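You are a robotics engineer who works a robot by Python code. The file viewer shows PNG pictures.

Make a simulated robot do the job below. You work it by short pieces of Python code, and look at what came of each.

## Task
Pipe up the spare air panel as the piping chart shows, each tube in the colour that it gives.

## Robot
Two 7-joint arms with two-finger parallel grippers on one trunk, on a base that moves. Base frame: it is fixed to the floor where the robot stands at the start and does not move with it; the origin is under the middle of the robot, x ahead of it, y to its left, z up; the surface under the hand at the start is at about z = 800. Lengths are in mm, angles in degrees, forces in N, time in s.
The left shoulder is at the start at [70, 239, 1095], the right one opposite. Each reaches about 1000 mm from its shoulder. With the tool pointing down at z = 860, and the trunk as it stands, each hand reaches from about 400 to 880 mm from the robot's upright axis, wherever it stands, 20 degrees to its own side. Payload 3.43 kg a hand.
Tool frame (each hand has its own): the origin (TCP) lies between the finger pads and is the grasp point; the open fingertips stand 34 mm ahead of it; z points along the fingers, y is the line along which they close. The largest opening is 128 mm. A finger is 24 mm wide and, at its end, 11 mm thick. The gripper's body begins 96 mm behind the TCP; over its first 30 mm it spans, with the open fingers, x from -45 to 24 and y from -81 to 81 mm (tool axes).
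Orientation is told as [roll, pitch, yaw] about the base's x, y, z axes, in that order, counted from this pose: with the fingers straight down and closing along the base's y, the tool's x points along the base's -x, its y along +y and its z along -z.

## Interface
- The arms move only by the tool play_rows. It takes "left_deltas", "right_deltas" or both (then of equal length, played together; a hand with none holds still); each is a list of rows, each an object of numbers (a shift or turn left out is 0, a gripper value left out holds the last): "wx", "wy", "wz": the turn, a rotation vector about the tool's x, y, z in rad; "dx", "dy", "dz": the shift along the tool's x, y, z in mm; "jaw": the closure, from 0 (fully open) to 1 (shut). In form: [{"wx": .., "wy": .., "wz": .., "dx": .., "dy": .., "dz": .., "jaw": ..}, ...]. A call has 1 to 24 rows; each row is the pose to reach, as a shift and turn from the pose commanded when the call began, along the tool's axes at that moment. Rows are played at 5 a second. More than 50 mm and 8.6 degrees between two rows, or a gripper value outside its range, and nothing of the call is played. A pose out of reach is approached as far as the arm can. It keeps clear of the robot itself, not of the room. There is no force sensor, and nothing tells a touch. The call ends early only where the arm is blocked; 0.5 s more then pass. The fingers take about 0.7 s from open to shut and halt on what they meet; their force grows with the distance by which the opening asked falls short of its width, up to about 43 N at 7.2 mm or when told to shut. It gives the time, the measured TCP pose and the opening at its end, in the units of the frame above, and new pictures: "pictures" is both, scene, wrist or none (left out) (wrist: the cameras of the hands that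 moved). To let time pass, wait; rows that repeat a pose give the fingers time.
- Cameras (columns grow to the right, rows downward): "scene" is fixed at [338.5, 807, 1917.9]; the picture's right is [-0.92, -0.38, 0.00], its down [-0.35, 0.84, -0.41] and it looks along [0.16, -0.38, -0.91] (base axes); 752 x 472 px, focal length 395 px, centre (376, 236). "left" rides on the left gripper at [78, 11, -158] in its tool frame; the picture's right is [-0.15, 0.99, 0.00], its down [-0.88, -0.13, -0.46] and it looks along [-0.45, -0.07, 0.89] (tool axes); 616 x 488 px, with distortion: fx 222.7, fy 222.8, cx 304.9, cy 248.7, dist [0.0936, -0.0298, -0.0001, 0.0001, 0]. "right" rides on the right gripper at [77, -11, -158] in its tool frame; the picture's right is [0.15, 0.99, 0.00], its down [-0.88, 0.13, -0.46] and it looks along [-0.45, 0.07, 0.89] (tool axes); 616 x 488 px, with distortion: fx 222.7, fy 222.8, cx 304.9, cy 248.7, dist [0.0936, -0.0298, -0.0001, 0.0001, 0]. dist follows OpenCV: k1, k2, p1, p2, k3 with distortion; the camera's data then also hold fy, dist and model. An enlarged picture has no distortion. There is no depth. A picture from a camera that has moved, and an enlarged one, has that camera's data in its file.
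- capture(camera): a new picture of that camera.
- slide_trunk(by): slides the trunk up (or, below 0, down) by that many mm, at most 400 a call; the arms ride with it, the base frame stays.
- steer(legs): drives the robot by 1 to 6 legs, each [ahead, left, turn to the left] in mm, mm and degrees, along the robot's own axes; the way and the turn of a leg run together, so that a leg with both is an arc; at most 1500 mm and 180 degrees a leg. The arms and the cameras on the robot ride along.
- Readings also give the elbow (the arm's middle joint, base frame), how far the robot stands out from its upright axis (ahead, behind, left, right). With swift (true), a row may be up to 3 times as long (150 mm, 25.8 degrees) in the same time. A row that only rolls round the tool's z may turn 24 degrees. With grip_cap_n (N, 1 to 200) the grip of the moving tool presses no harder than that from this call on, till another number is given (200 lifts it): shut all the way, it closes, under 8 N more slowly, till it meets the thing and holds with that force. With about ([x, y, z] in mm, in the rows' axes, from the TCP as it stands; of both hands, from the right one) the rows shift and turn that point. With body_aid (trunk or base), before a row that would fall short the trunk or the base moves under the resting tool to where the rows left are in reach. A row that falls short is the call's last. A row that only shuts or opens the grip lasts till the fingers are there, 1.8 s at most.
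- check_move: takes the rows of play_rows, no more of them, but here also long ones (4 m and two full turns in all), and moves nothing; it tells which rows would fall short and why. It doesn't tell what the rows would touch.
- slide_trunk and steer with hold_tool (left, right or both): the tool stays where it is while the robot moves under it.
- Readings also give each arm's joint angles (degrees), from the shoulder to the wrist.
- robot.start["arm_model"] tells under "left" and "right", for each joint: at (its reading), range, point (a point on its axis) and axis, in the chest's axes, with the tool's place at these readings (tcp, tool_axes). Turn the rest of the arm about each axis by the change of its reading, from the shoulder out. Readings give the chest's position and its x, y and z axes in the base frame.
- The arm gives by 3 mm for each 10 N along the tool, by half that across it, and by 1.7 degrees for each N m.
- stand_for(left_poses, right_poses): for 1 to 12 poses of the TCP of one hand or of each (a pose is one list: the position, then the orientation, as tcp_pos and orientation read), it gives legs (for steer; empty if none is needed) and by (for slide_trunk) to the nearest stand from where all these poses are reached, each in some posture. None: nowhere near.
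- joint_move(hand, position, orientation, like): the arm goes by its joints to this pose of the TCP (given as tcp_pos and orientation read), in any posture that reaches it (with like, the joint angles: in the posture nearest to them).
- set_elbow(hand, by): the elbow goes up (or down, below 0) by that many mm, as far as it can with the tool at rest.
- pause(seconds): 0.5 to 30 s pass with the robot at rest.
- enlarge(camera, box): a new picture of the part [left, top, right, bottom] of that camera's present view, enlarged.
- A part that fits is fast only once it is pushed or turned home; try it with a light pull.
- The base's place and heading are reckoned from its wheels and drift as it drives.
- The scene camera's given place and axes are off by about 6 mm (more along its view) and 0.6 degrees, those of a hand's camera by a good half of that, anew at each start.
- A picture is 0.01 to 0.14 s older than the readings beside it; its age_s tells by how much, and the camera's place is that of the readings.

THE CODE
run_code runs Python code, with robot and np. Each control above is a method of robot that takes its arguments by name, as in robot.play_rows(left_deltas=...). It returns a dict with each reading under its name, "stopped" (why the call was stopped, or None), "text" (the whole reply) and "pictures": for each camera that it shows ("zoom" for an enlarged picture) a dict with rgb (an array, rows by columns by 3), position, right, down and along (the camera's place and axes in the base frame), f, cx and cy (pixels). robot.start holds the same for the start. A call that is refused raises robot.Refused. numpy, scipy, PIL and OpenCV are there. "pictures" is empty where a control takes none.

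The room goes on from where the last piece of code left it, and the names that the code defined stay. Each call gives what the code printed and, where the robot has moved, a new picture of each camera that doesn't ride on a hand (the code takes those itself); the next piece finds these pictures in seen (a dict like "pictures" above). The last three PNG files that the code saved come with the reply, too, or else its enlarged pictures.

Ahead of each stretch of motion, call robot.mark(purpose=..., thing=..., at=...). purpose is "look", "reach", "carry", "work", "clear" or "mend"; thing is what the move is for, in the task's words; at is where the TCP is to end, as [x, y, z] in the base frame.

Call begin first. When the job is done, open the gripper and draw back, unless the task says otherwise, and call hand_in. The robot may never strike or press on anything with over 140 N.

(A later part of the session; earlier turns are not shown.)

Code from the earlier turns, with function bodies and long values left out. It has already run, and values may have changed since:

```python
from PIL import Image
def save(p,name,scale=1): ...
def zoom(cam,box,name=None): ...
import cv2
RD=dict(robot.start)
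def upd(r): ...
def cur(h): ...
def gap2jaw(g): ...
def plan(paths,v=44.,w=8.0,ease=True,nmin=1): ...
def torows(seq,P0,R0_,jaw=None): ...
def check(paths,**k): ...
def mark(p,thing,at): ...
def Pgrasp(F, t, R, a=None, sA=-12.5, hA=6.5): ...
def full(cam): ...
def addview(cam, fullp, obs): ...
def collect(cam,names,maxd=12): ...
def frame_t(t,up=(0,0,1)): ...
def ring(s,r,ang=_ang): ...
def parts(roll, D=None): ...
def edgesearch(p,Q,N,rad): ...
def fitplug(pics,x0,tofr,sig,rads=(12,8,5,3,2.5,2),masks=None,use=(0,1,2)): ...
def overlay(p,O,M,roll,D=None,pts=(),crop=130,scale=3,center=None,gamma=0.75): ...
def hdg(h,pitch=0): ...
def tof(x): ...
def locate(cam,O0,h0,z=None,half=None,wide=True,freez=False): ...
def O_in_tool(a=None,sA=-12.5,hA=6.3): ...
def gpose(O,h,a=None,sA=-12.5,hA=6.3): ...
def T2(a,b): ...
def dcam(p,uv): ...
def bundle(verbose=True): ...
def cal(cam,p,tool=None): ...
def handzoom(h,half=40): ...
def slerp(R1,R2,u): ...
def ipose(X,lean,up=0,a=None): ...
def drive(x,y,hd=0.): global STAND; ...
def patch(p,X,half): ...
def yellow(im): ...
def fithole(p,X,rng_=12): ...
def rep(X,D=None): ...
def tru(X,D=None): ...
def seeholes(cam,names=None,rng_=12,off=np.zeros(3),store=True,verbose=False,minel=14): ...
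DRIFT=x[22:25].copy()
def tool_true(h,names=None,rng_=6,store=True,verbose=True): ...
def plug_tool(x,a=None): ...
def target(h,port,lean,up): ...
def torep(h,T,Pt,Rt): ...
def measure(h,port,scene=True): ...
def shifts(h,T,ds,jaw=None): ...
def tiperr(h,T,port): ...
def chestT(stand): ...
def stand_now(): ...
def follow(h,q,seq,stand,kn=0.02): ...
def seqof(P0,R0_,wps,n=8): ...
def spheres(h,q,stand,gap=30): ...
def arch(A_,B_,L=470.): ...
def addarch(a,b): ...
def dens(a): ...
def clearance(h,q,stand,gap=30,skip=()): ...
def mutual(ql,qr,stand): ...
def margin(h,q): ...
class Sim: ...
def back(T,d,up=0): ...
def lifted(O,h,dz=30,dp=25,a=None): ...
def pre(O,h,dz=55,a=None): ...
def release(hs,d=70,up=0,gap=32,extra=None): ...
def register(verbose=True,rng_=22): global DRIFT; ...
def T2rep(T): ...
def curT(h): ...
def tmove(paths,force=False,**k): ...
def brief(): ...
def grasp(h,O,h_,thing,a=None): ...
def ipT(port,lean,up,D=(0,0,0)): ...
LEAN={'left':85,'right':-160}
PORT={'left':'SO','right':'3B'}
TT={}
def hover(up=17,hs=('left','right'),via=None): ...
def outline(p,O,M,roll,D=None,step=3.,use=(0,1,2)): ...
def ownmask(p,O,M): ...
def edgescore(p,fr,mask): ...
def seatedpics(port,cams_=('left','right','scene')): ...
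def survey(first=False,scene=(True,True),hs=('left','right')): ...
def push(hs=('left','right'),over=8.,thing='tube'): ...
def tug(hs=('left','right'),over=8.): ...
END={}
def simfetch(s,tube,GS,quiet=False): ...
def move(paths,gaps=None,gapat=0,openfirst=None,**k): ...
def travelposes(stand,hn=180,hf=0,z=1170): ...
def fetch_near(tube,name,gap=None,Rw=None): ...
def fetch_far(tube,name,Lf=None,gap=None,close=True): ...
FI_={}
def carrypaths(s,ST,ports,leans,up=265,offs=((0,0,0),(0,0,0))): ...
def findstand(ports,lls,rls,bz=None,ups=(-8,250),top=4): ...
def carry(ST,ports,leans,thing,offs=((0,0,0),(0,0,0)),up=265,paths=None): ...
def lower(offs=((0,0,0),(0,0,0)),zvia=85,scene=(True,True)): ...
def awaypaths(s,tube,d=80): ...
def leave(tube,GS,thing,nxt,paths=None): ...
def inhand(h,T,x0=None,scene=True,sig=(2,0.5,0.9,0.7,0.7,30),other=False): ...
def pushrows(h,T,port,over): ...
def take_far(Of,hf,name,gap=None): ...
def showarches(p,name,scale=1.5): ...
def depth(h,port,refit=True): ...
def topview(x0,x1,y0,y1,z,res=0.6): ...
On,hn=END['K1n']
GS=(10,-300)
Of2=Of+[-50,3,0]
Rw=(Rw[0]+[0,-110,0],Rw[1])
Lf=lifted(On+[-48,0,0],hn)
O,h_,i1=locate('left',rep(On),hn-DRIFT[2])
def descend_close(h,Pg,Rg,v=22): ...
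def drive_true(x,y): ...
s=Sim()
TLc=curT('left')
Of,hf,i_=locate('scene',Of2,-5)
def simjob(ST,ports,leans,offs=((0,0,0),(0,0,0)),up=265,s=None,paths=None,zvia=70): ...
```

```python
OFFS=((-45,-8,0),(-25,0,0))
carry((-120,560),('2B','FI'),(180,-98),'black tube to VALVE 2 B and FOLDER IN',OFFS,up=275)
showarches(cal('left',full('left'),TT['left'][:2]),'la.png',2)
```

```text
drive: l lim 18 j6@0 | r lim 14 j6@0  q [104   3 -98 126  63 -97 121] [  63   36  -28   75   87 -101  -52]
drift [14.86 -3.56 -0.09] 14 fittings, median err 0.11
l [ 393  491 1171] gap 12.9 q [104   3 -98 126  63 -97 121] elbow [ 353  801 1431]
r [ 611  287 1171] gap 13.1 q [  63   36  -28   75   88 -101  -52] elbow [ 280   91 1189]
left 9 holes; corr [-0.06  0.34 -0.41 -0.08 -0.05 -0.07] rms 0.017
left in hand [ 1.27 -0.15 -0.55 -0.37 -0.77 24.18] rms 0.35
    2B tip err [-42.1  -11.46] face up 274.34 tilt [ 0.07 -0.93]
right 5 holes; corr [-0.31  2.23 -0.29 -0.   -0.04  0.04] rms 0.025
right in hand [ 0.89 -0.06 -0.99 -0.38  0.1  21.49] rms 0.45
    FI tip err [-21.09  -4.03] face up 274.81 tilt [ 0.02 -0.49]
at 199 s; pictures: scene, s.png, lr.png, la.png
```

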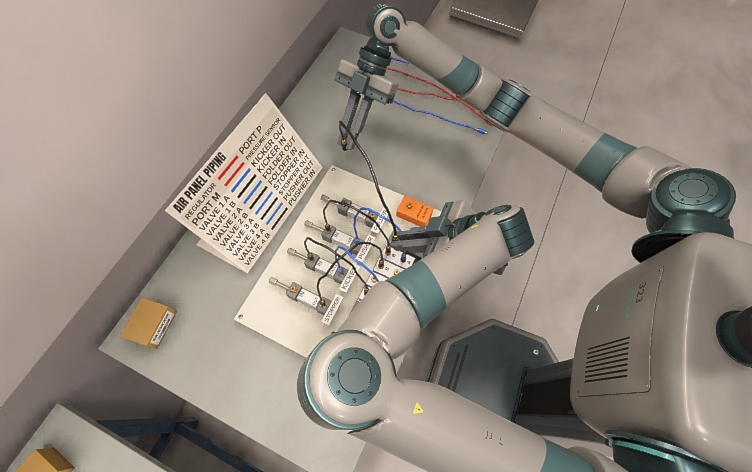

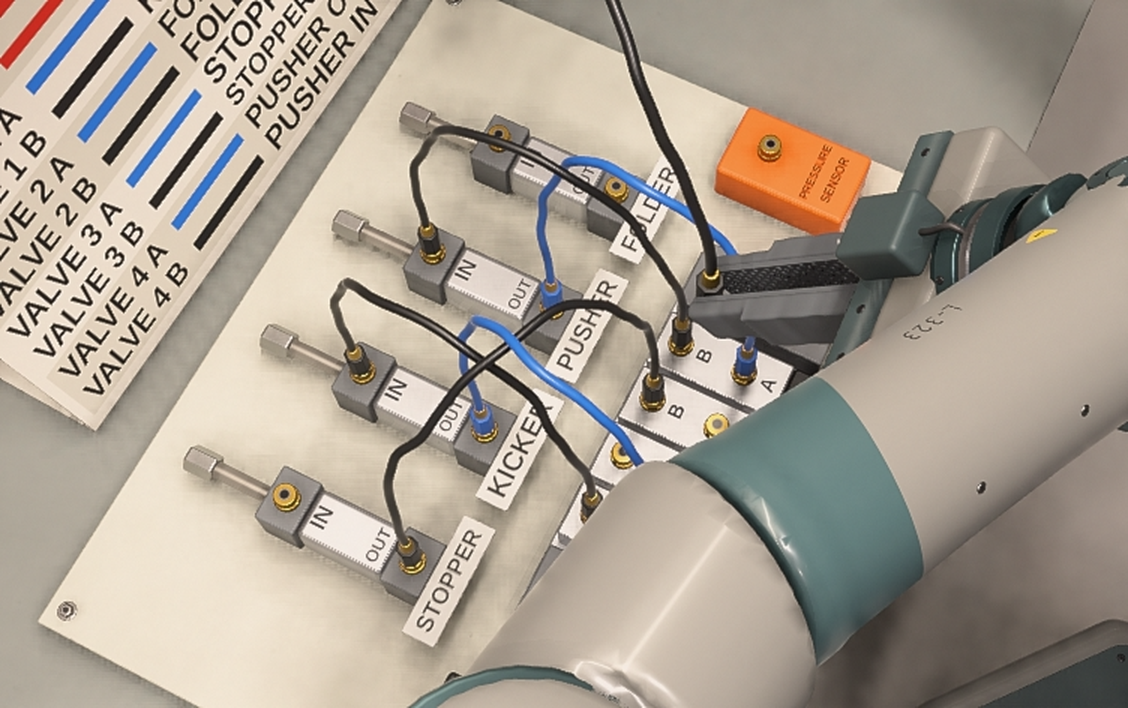

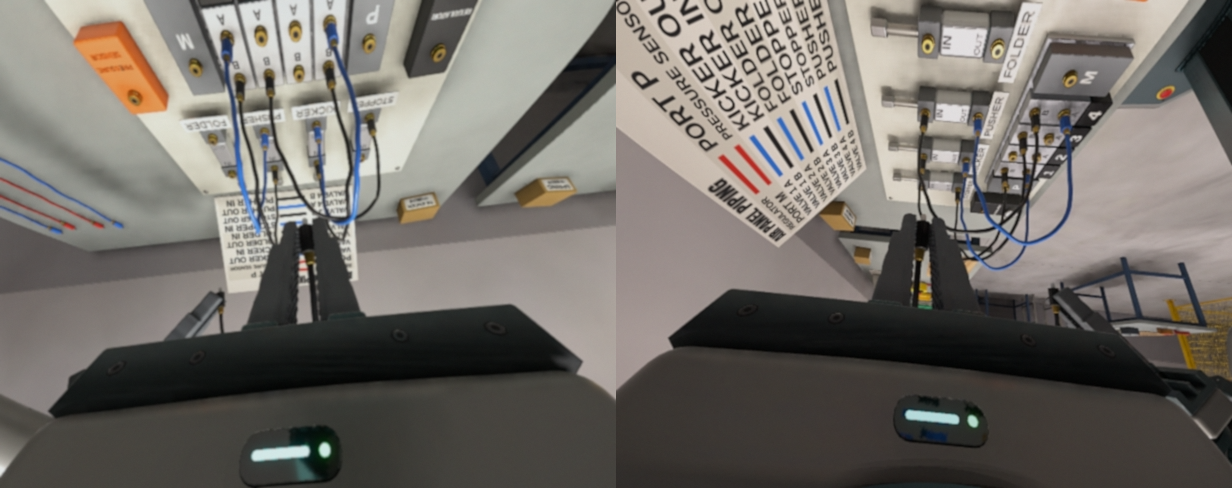

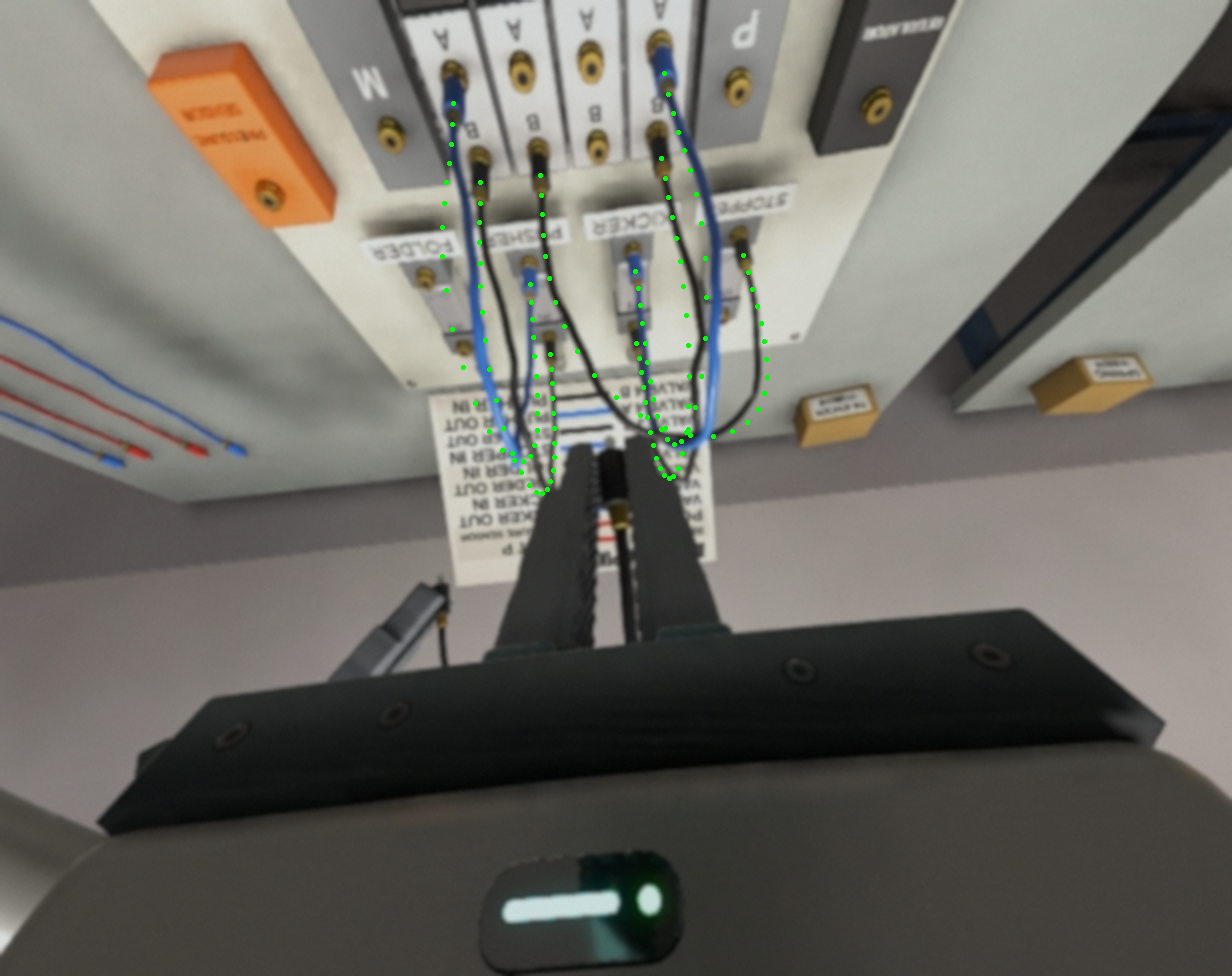

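```python
lower(OFFS,zvia=70)
Image.fromarray(np.hstack([full('left')['rgb'],full('right')['rgb']])).resize((1848,732),Image.LANCZOS).save('lr.png')
```

```text
l [435 501 913] gap 12.9 q [  84    0 -122  110   35  -85  126] elbow [ 360  783 1257]
r [632 292 914] gap 13.1 q [ 49  30 -31  56  80 -84 -76] elbow [ 255  131 1097]
left 7 holes; corr [-0.68  0.31  0.12  0.01 -0.16  0.18] rms 0.019
left own only [ 1.07 -0.04 -0.86 -0.13 -0.56] scene score 22.8
left in hand [ 1.72 -0.13  0.24 -0.86 -0.48 20.57] rms 0.4
    2B tip err [ 0.43 -0.32] face up 16.08 tilt [-0.5   0.14]
right 6 holes; corr [ 0.44  0.38 -0.48 -0.04 -0.01  0.12] rms 0.052
right own only [ 0.38 -0.23 -1.58  0.41 -0.27] scene score 21.7
right in hand [ 1.51 -0.14 -0.62 -4.28 -0.27 22.79] rms 0.57
    FI tip err [ 0.22 -0.31] face up 16.47 tilt [-0.3 -4.2]
at 201 s; pictures: scene, o.png, s.png, lr.png
```

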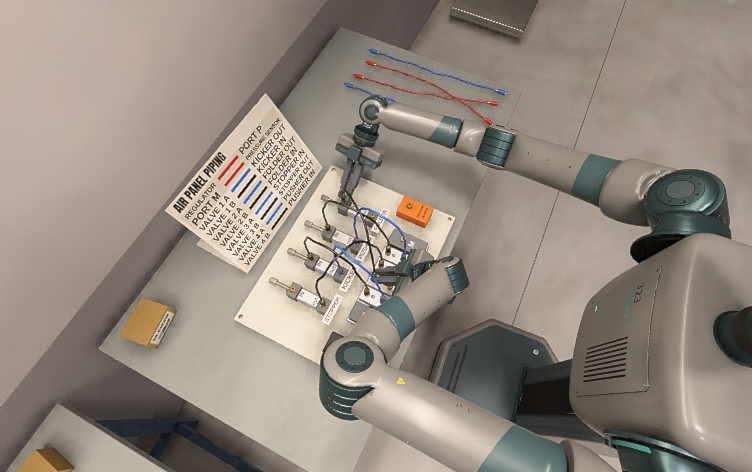

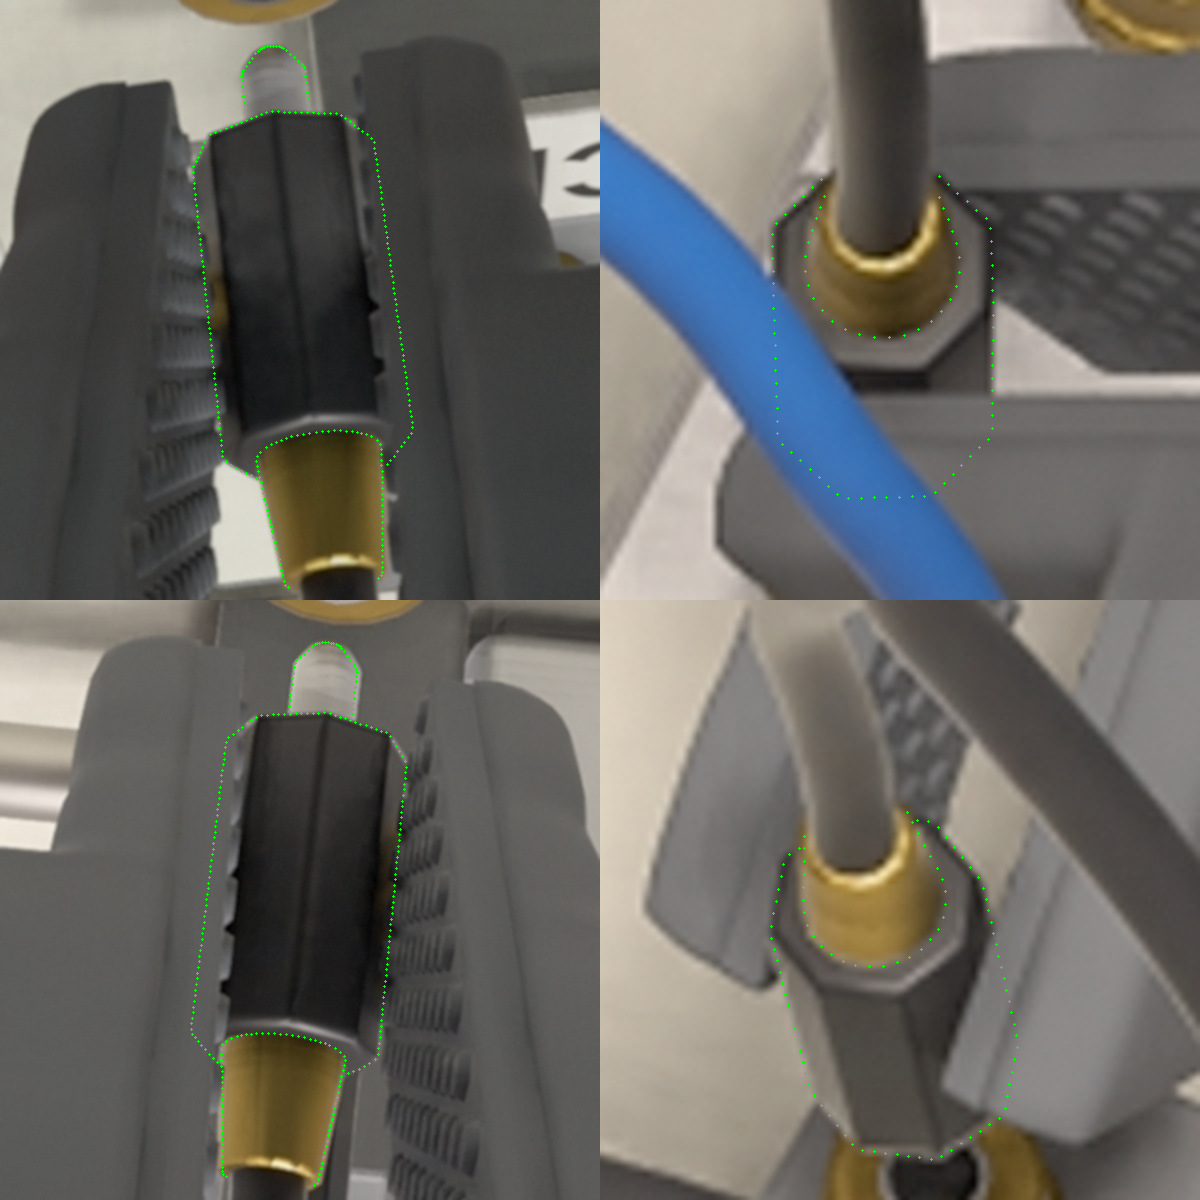

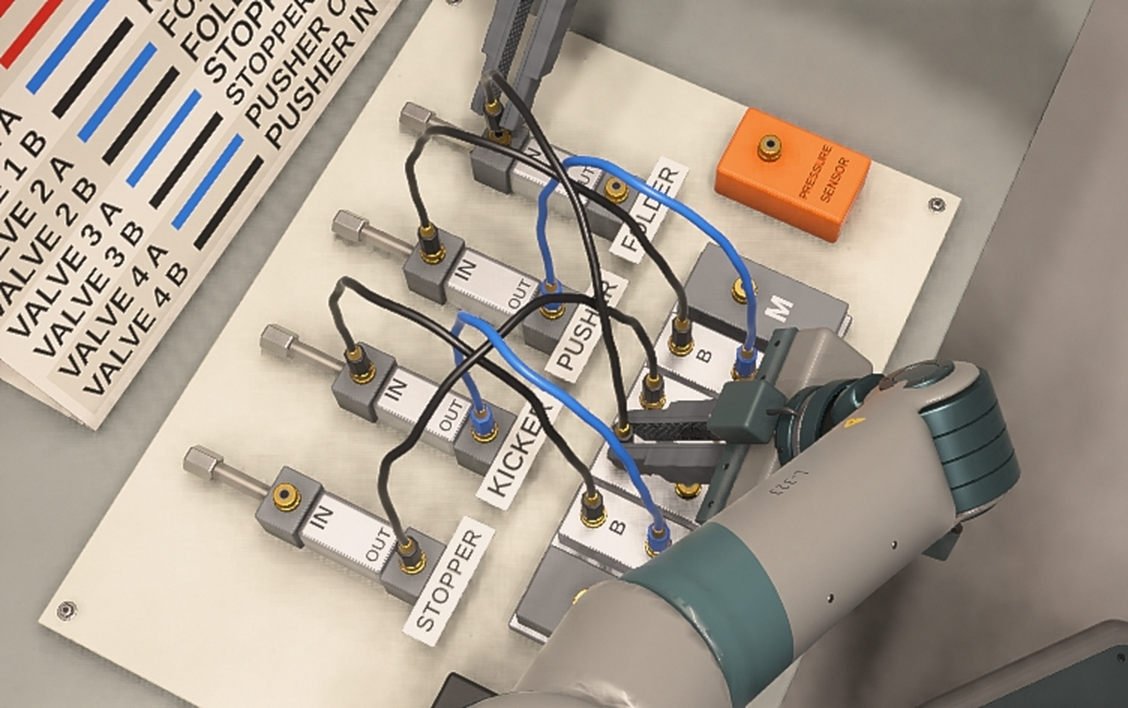

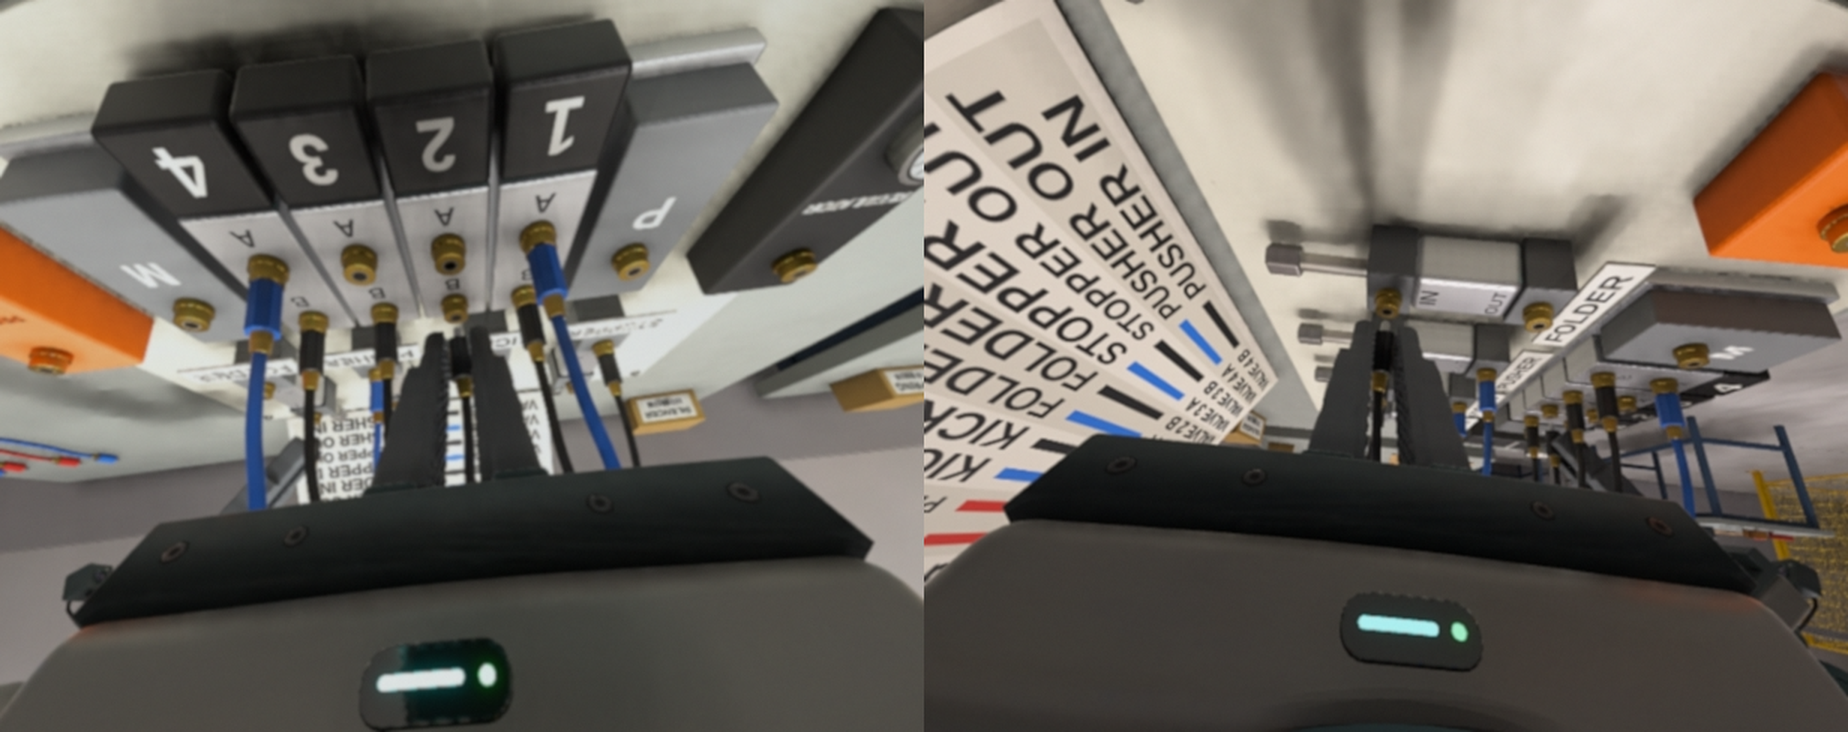

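```python
ups=push(thing='black tube into VALVE 2 B and FOLDER IN')
assert max(ups.values())<0.5
tug(); addarch('2B','FI')
for k in('B2n','B2f'):
    O,h_,i_=locate('scene',END[k][0],END[k][1]); print(k,O-END[k][0],round(h_,1),i_['g'])
s=Sim(); paths=awaypaths(s,'B2',95); s.move(paths,'away'); simfetch(s,'B2',(-40,-150))
print(findstand(('2A','FO'),(185,177,170),(-70,-80,-90,-100)))
for ST,leans in(((-180,540),(177,-92)),((-170,570),(175,-90))):
    print(ST,leans); simjob(ST,('2A','FO'),leans,((-25,0,0),(0,-20,0)),up=275,s=s.copy())
save(zoom('scene',[240,170,480,340]),'s.png',1.5)
```

```text
left 2B xy [0.34 0.06] face up -0.39 slid -0.07
right FI xy [0.26 0.28] face up -0.55 slid 0.09
left 2B xy [0.23 0.08] face up -0.33 slid 0.05
right FI xy [0.21 0.04] face up -0.41 slid -0.02
B2n [ 0.4  -4.53 -0.  ] 190.7 5.5
B2f [-0.08 -0.04 -0.  ] -2.8 30.8
away: l 1B-KI 17 finger@0 | l 3B-SO 14 finger@0 | l 1A-KO 9 finger@0 | l 4A-PO 22 body@0 | l 2B-FI 11 finger@0 | l lim 16 j6@7 | r 2B-FI 14 finger@0  q [ 95  26 -90 106 130 -95  83] [  81   35  -75   94   45  -78 -119]
drive: l lim 20 j6@0  q [ 95  26 -90 106 130 -95  83] [  81   35  -75   94   45  -78 -119]
to pre:   q [  68   11 -102   80  118  -89   66] [  73   17  -83   78   27  -69 -106]
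L grasp:   q [  62   10 -102   75  114  -89   63] [  73   17  -83   78   27  -69 -106]
R pre: b  38 wrist/fore@6  q [  69   15 -104  102   91  -77   87] [  63    6  -87   59   16  -57 -100]
R grasp: b  33 wrist/fore@7  q [  69   15 -104  102   91  -77   87] [  60    1  -87   45   14  -48 -100]
[(29, -220, 553, 29, 177, 33, -100), (28, -220, 593, 30, 170, 28, -100), (27, -190, 593, 27, 170, 39, -100), (27, -220, 513, 27, 185, 37, -100)]
(-180, 540) (177, -92)
carry: l lim 19 j4@15 | r lim 18 j6@15 | b  30 wrist/fore@5  q [ 106   11 -100  125   61  -90  113] [ 69  39 -42  71  98 -97 -58]
drive: l lim 19 j4@0 | r lim 18 j6@0  q [ 106   11 -100  125   61  -90  113] [ 69  39 -42  71  98 -97 -58]
down: l 1A-KO 12 finger@23 | l lim 18 j4@0  q [  69   11 -108  110   24  -87  106] [ 53  34 -52  58  96 -76 -79]
(-170, 570) (175, -90)
carry: r lim 17 j6@15 | b  30 wrist/fore@5  q [ 106    7 -100  124   62  -90  114] [ 70  41 -43  69 101 -98 -63]
drive: r lim 17 j6@0  q [ 106    7 -100  124   62  -90  114] [ 70  41 -43  69 101 -98 -63]
down: l 1A-KO 11 finger@23 | l lim 20 j4@0 | r lim 19 j6@0  q [  69    8 -108  108   24  -87  106] [ 54  37 -53  56  99 -78 -84]
at 204 s; pictures: scene, hz.png, s.png
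```

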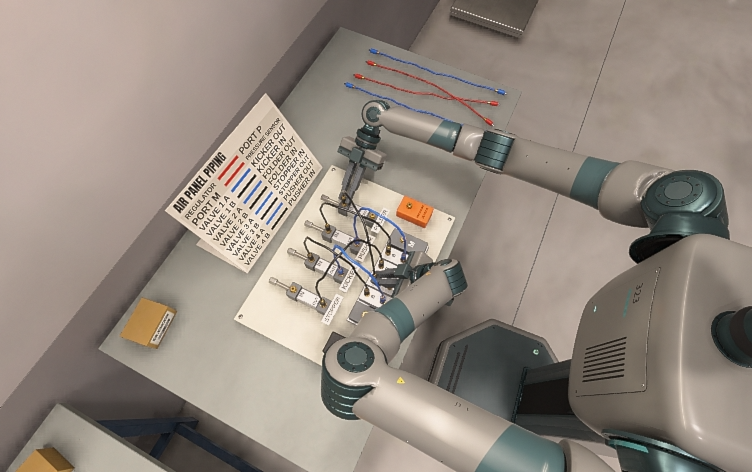

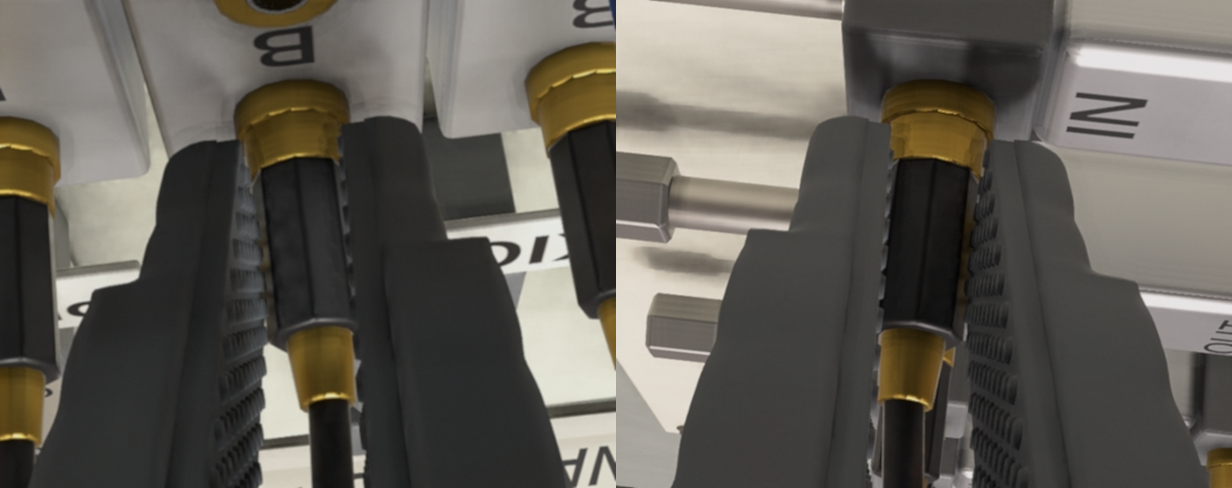

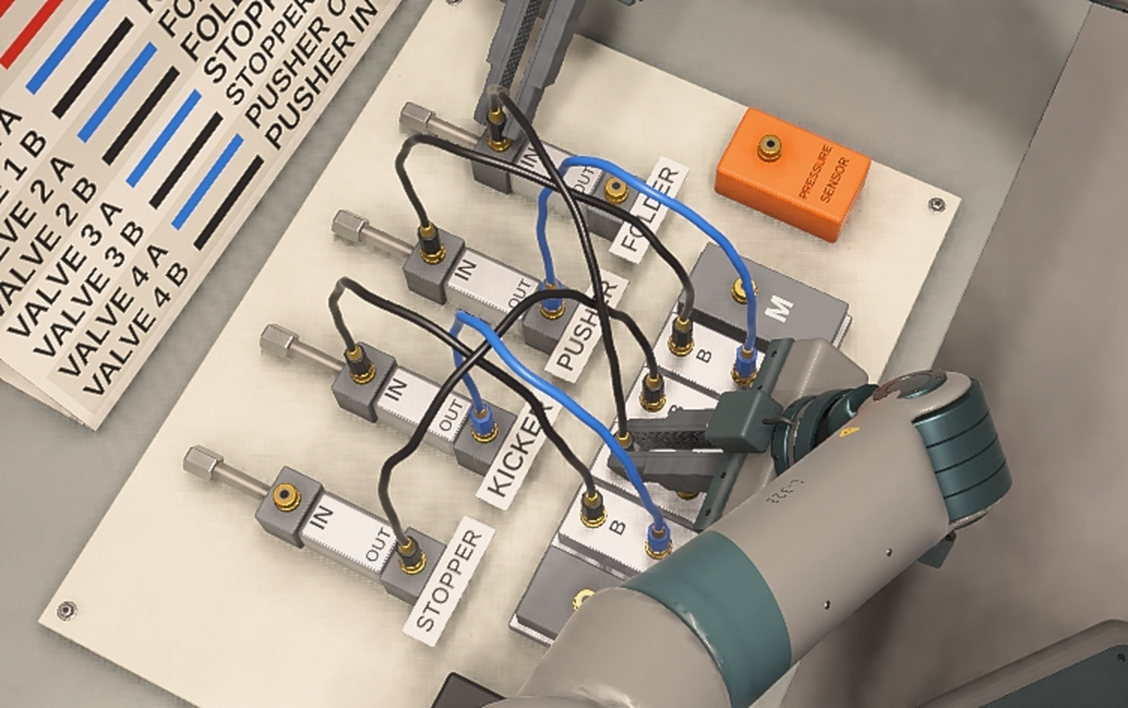

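```python
s=Sim(); leave('B2',(-40,-150),'black tube','blue tube',paths=awaypaths(s,'B2',95))
fetch_near('B2','blue tube'); fetch_far('B2','blue tube'); brief()
for ST,leans in(((-180,540),(177,-92)),((-190,560),(177,-98))):
    print(ST,leans); simjob(ST,('2A','FO'),leans,((-25,0,0),(0,-20,0)),up=275)
```

```text
off left [-3.6  -0.92  4.3 ] [ 0.01 -0.3   0.14]
off right [-0.6  1.6  4.5] [-0.08 -0.3  -0.06]
drive: l lim 17 j6@0  q [ 92  25 -86 107 127 -98  86] [  73   33  -62   95   39  -84 -125]
too few fittings 2
l [ 381  -80 1173] gap 32.0 q [ 92  25 -86 107 127 -98  87] elbow [ 406  252 1343]
r [ 773 -346 1174] gap 32.0 q [  73   33  -61   95   39  -84 -125] elbow [ 386 -590 1237]
near [ 303.54 -144.89  807.5 ] 178.5 26.0 0.52 vs map [-0.15  4.25  0.  ]
left gap 12.7 off [0.34 0.92 0.13]
far [ 830.82 -154.11  807.5 ] -1.1 22.9 0.48 vs map [-4.87  2.97  0.  ]
right gap 13.6 off [ 0.3   0.53 -1.99]
l [ 338 -149  860] gap 12.7 q [  68   14 -104  102   90  -78   85] elbow [ 402  179 1168]
r [ 814 -157  831] gap 13.6 q [  55    2  -76   48    5  -48 -107] elbow [ 375 -362 1090]
(-180, 540) (177, -92)
carry: l lim 19 j4@15 | r lim 12 j6@15 | b  28 wrist/fore@5  q [ 104   10 -101  125   60  -90  113] [  64   35  -31   71   90 -103  -58]
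drive: l lim 19 j4@0 | r lim 12 j6@0  q [ 104   10 -101  125   60  -90  113] [  64   35  -31   71   90 -103  -58]
down: l 1A-KO 12 finger@23 | l lim 19 j4@0 | r lim 15 j6@0  q [  68   11 -107  108   23  -86  105] [ 51  33 -47  57  92 -78 -80]
(-190, 560) (177, -98)
carry: r lim 14 j6@15 | b  28 wrist/fore@5  q [ 104    8 -100  122   60  -90  112] [  63   36  -28   72   87 -101  -55]
drive: r lim 14 j6@0  q [ 104    8 -100  122   60  -90  112] [  63   36  -28   72   87 -101  -55]
down: l 1A-KO 12 finger@23 | r lim 16 j6@0  q [  68    9 -107  105   24  -85  105] [ 49  34 -42  58  90 -76 -76]
at 221 s; pictures: scene, s.png, o.png
```

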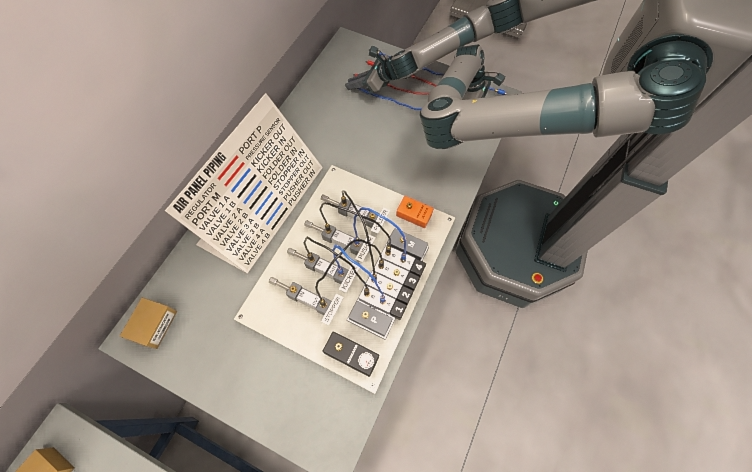

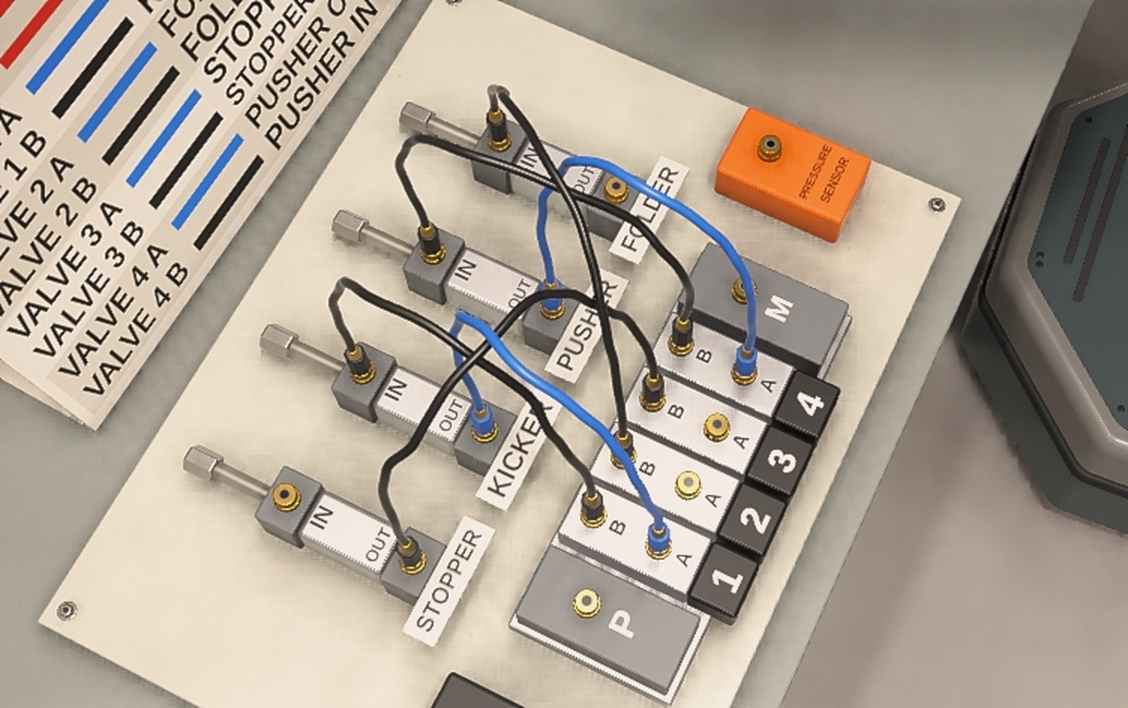

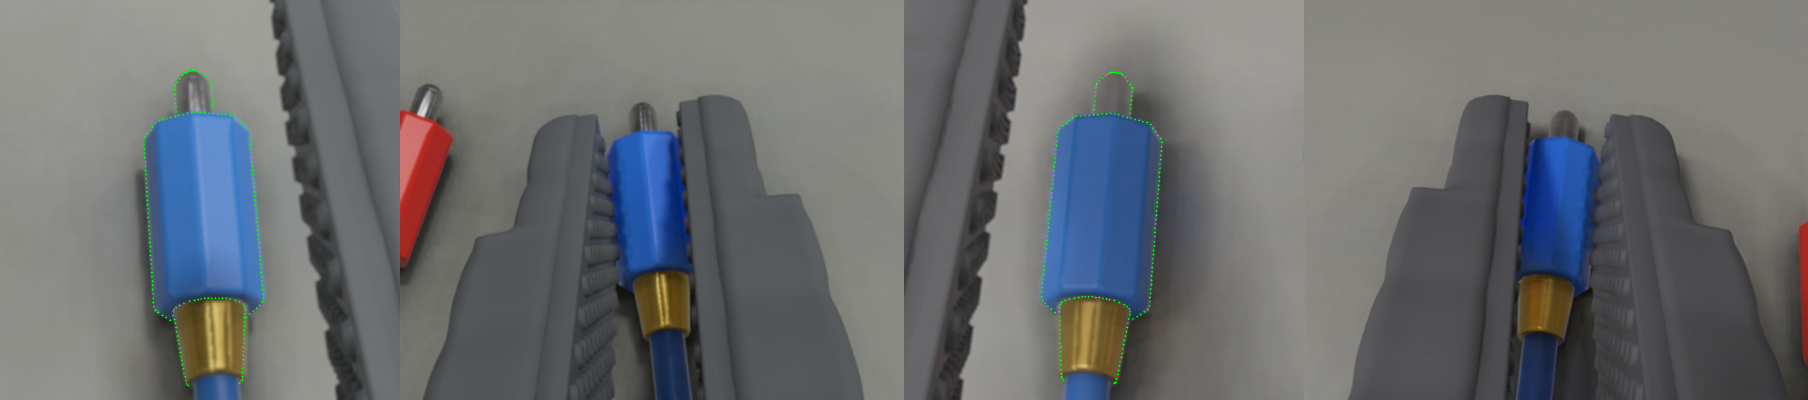

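```python
OFFS=((-25,0,0),(0,-20,0))
carry((-188,555),('2A','FO'),(178,-98),'blue tube to VALVE 2 A and FOLDER OUT',OFFS,up=270)
s=Sim(); w=s.move({h:[ipT(PORT[h],LEAN[h],70,-np.array(o)),ipT(PORT[h],LEAN[h],17)] for h,o in zip(('left','right'),OFFS)},'down')
assert min(v[0] for k,v in w.items() if k[1]!='lim')>8
lower(OFFS,zvia=70)
```

```text
drive: r lim 13 j6@0  q [103   8 -99 123  60 -93 114] [  62   36  -27   74   88 -102  -54]
drift [18.15  2.68  0.05] 13 fittings, median err 0.3
l [ 359  501 1164] gap 12.7 q [102   8 -99 123  60 -93 114] elbow [ 276  821 1417]
r [ 538  275 1164] gap 13.1 q [  62   36  -27   74   88 -102  -54] elbow [ 200   73 1189]
left 8 holes; corr [-0.2   0.38  0.87 -0.09  0.04 -0.06] rms 0.029
left in hand [ 0.5   0.09 -0.73 -0.4   0.06 22.01] rms 0.36
    2A tip err [-28.97  -3.92] face up 269.23 tilt [-0.33  0.14]
right 5 holes; corr [-0.08  0.61  0.7   0.08 -0.01  0.02] rms 0.042
right in hand [-0.69 -0.21 -0.73 -0.11 -0.52 22.52] rms 0.41
    FO tip err [  0.66 -22.23] face up 270.11 tilt [ 0.27 -0.17]
down: l 1A-KO 12 finger@15 | r lim 17 j6@0  q [  74    9 -111  108   28  -85  109] [ 48  34 -41  63  88 -77 -71]
l [386 502 914] gap 12.7 q [  81    5 -118  109   31  -82  118] elbow [ 278  802 1240]
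r [537 296 911] gap 13.1 q [ 45  31 -29  64  80 -84 -71] elbow [ 160  104 1077]
left 8 holes; corr [ 0.78  1.49 -0.27  0.01 -0.15 -0.14] rms 0.032
left own only [ 0.04  0.23 -1.52 -0.    0.08] scene score 29.3
left in hand [ 0.96  0.11 -0.06 -1.11  0.25 19.58] rms 0.42
    2A tip err [ 0.51 -1.49] face up 17.34 tilt [-0.55  0.35]
right 5 holes; corr [ 0.47  1.23  0.25 -0.1   0.13  0.03] rms 0.025
right own only [-1.11 -0.16 -1.31  0.38 -0.36] scene score 23.1
right in hand [-0.82 -0.16 -0.76  0.31 -0.38 21.24] rms 0.47
    FO tip err [-0.54 -1.03] face up 17.08 tilt [-0.19  0.53]
at 233 s; pictures: scene, lr.png, o.png, s.png
```

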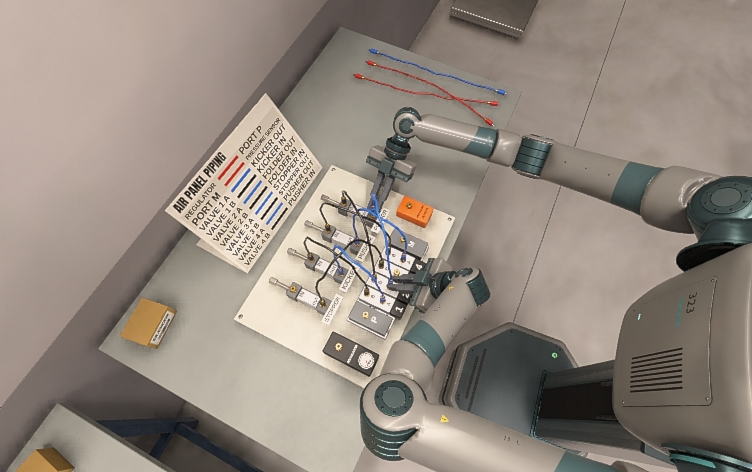

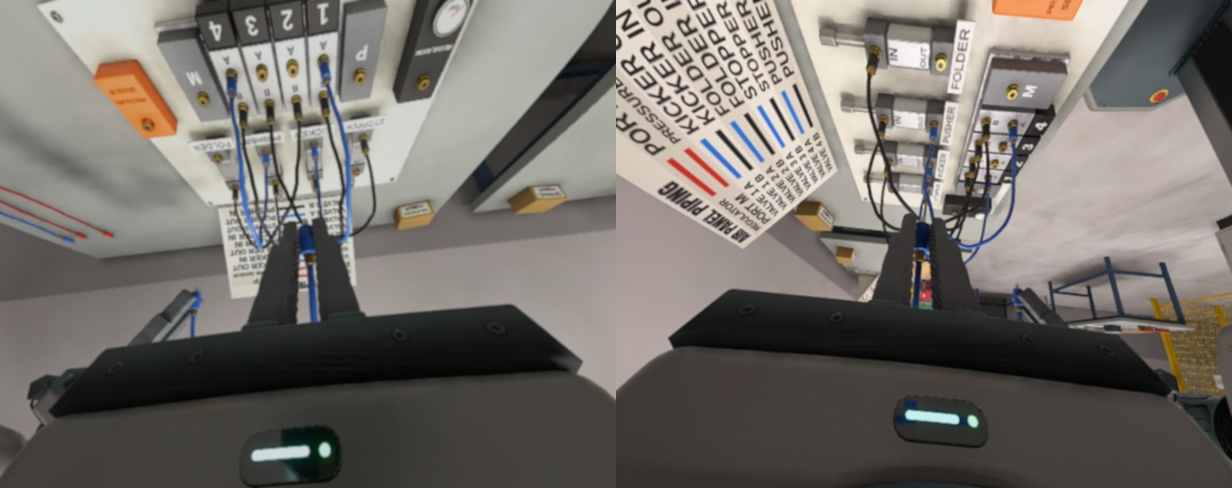

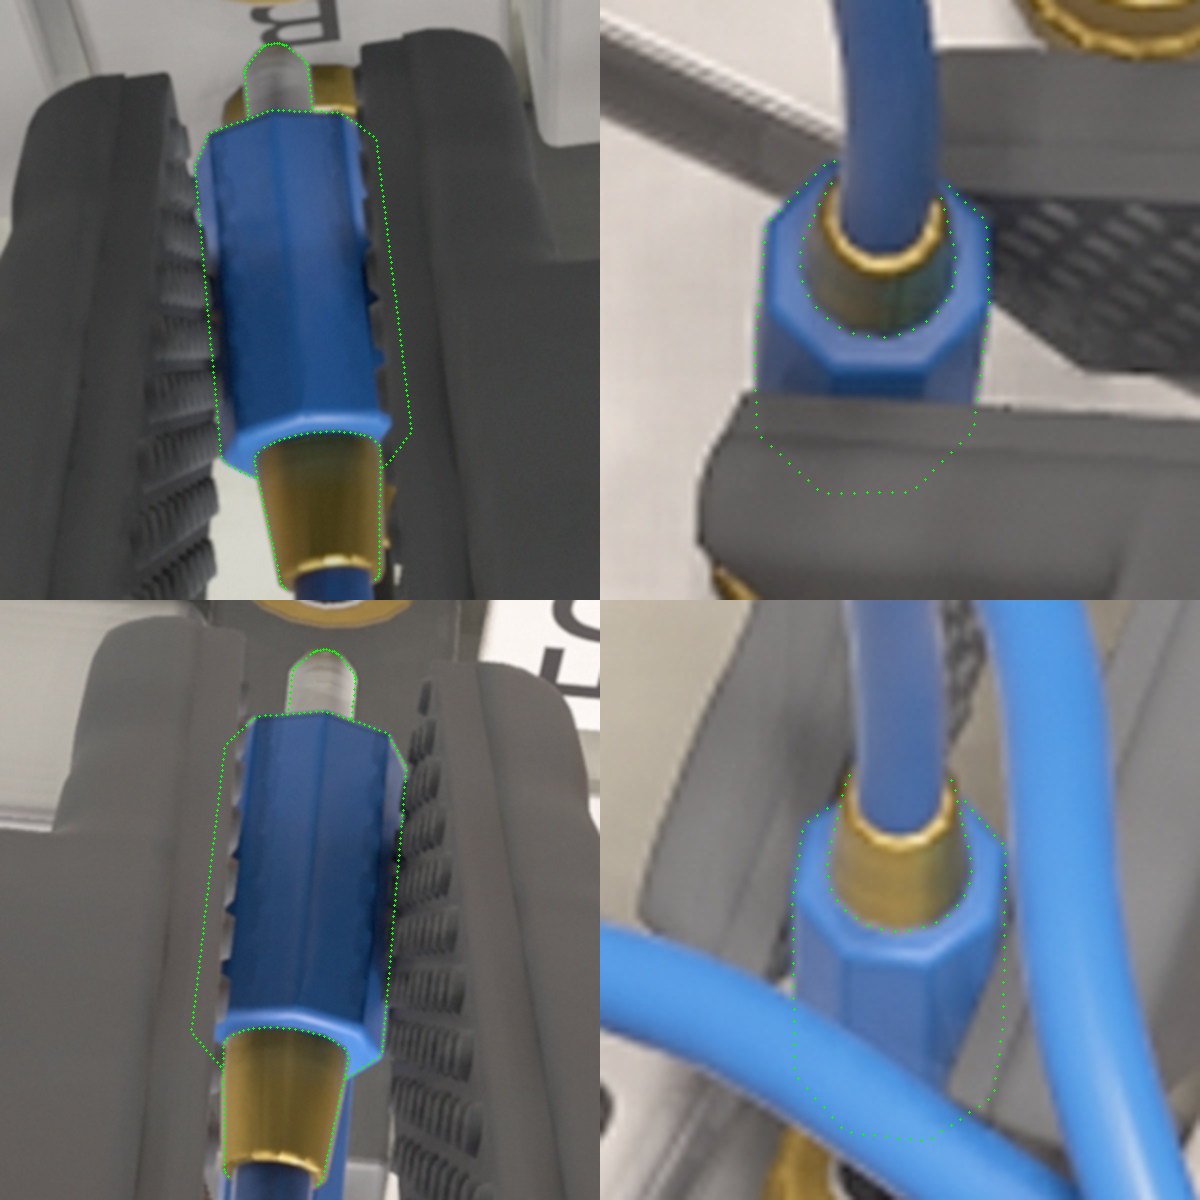

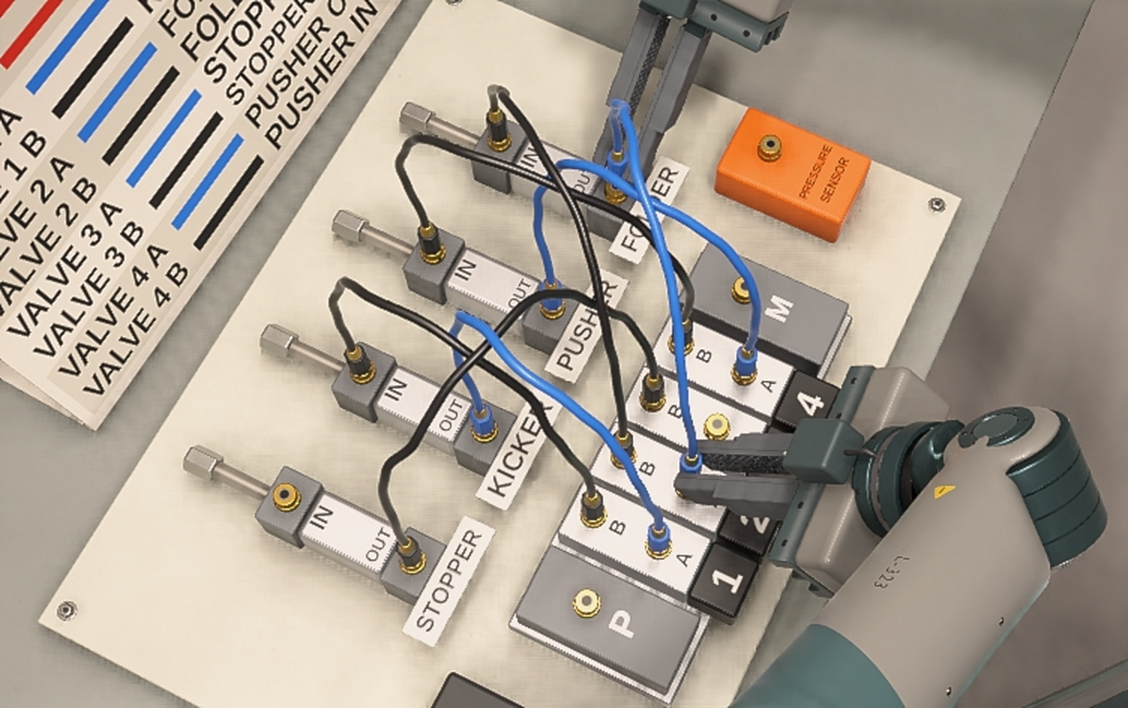

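```python
ups=push(thing='blue tube into VALVE 2 A and FOLDER OUT')
assert max(ups.values())<0.5
tug(); addarch('2A','FO')
s=Sim(); paths=awaypaths(s,'B1',90); s.move(paths,'away'); simfetch(s,'B1',(-50,-290))
print(findstand(('SI','3A'),(90,100,110,120),(-172,-180,-186),top=6))
SB=s
```

```text
left 2A xy [0.08 0.13] face up -0.34 slid -0.06
right FO xy [-0.42  0.83] face up -0.66 slid 0.01
left 2A xy [-0.05  0.16] face up -0.34 slid 0.05
right FO xy [-0.25  0.4 ] face up -0.53 slid 0.03
away: l 1A-KO 18 finger@0 | l 2A-FO 11 finger@0 | l lim 20 j6@23 | r 2A-FO 11 finger@0  q [ 94  25 -90 106 129 -95  84] [  81   37  -75   95   45  -77 -120]
drive: l lim 20 j6@0  q [ 94  25 -90 106 129 -95  84] [  81   37  -75   95   45  -77 -120]
to pre:   q [  67    4 -101   74  118  -89   68] [  72   25  -83   84   27  -66 -109]
L grasp:   q [  61    3 -100   69  113  -89   65] [  72   25  -83   84   27  -66 -109]
R pre: b  40 wrist/fore@6  q [  68    8 -103   97   92  -77   90] [  62   15  -86   67   16  -56 -102]
R grasp: b  40 wrist/fore@6  q [  68    8 -103   97   92  -77   90] [  59   10  -87   55   13  -47 -102]
[(24, -160, 357, 34, 120, 24, -172), (24, -190, 437, 27, 120, 24, -186), (24, -190, 397, 24, 120, 26, -180), (23, -160, 397, 37, 120, 23, -180), (21, -130, 357, 44, 120, 21, -172), (21, -160, 437, 40, 120, 21, -186)]
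at 235 s; pictures: scene, hz.png
```

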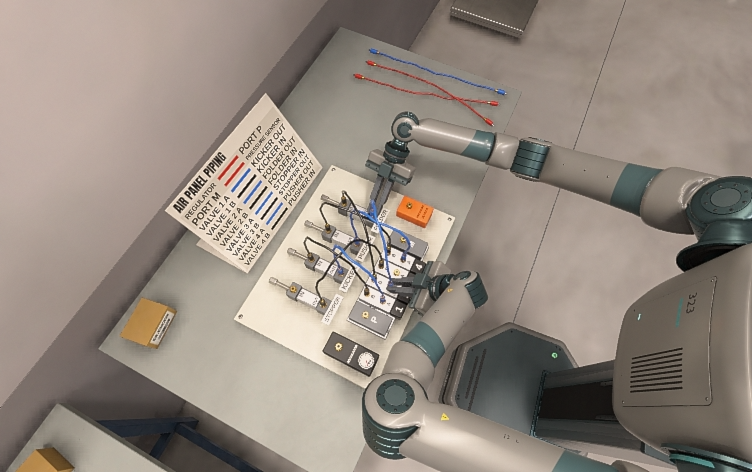

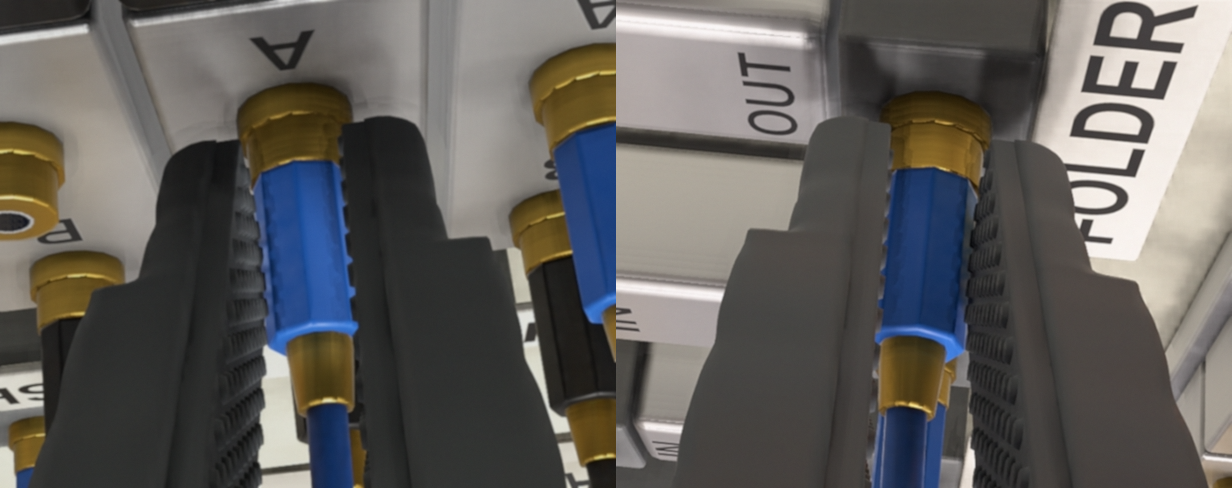

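```python
s=Sim(); leave('B1',(-50,-285),'blue tube','last blue tube',paths=awaypaths(s,'B1',90))
fetch_near('B1','blue tube'); fetch_far('B1','blue tube'); brief()
```

```text
off right [-2.14 -0.03  5.8 ] [ 0.14 -0.5  -0.05]
drive: l lim 18 j6@0  q [ 92  25 -86 107 127 -97  86] [  72   35  -61   98   40  -83 -126]
too few fittings 1
l [ 374 -205 1171] gap 31.8 q [ 92  25 -86 107 127 -97  86] elbow [ 396  123 1346]
r [ 761 -475 1175] gap 32.4 q [  72   35  -61   98   40  -83 -126] elbow [ 372 -730 1236]
near [ 279.47 -353.53  807.5 ] 179.1 24.8 0.52 vs map [-4.2  -0.13  0.  ]
left gap 12.7 off [ 1.1  -2.1   0.35]
far [ 807.2  -360.86  807.5 ] -0.5 22.7 0.56 vs map [-8.19 -4.63  0.  ]
right gap 13.3 off [ 0.73  1.2  -2.09]
l [ 318 -351  860] gap 12.8 q [  69    4 -106   95   92  -75   88] elbow [ 395  -31 1171]
r [ 796 -356  831] gap 13.3 q [  52   14  -73   61    6  -50 -110] elbow [ 352 -579 1076]
at 253 s; pictures: scene, s.png, o.png
```

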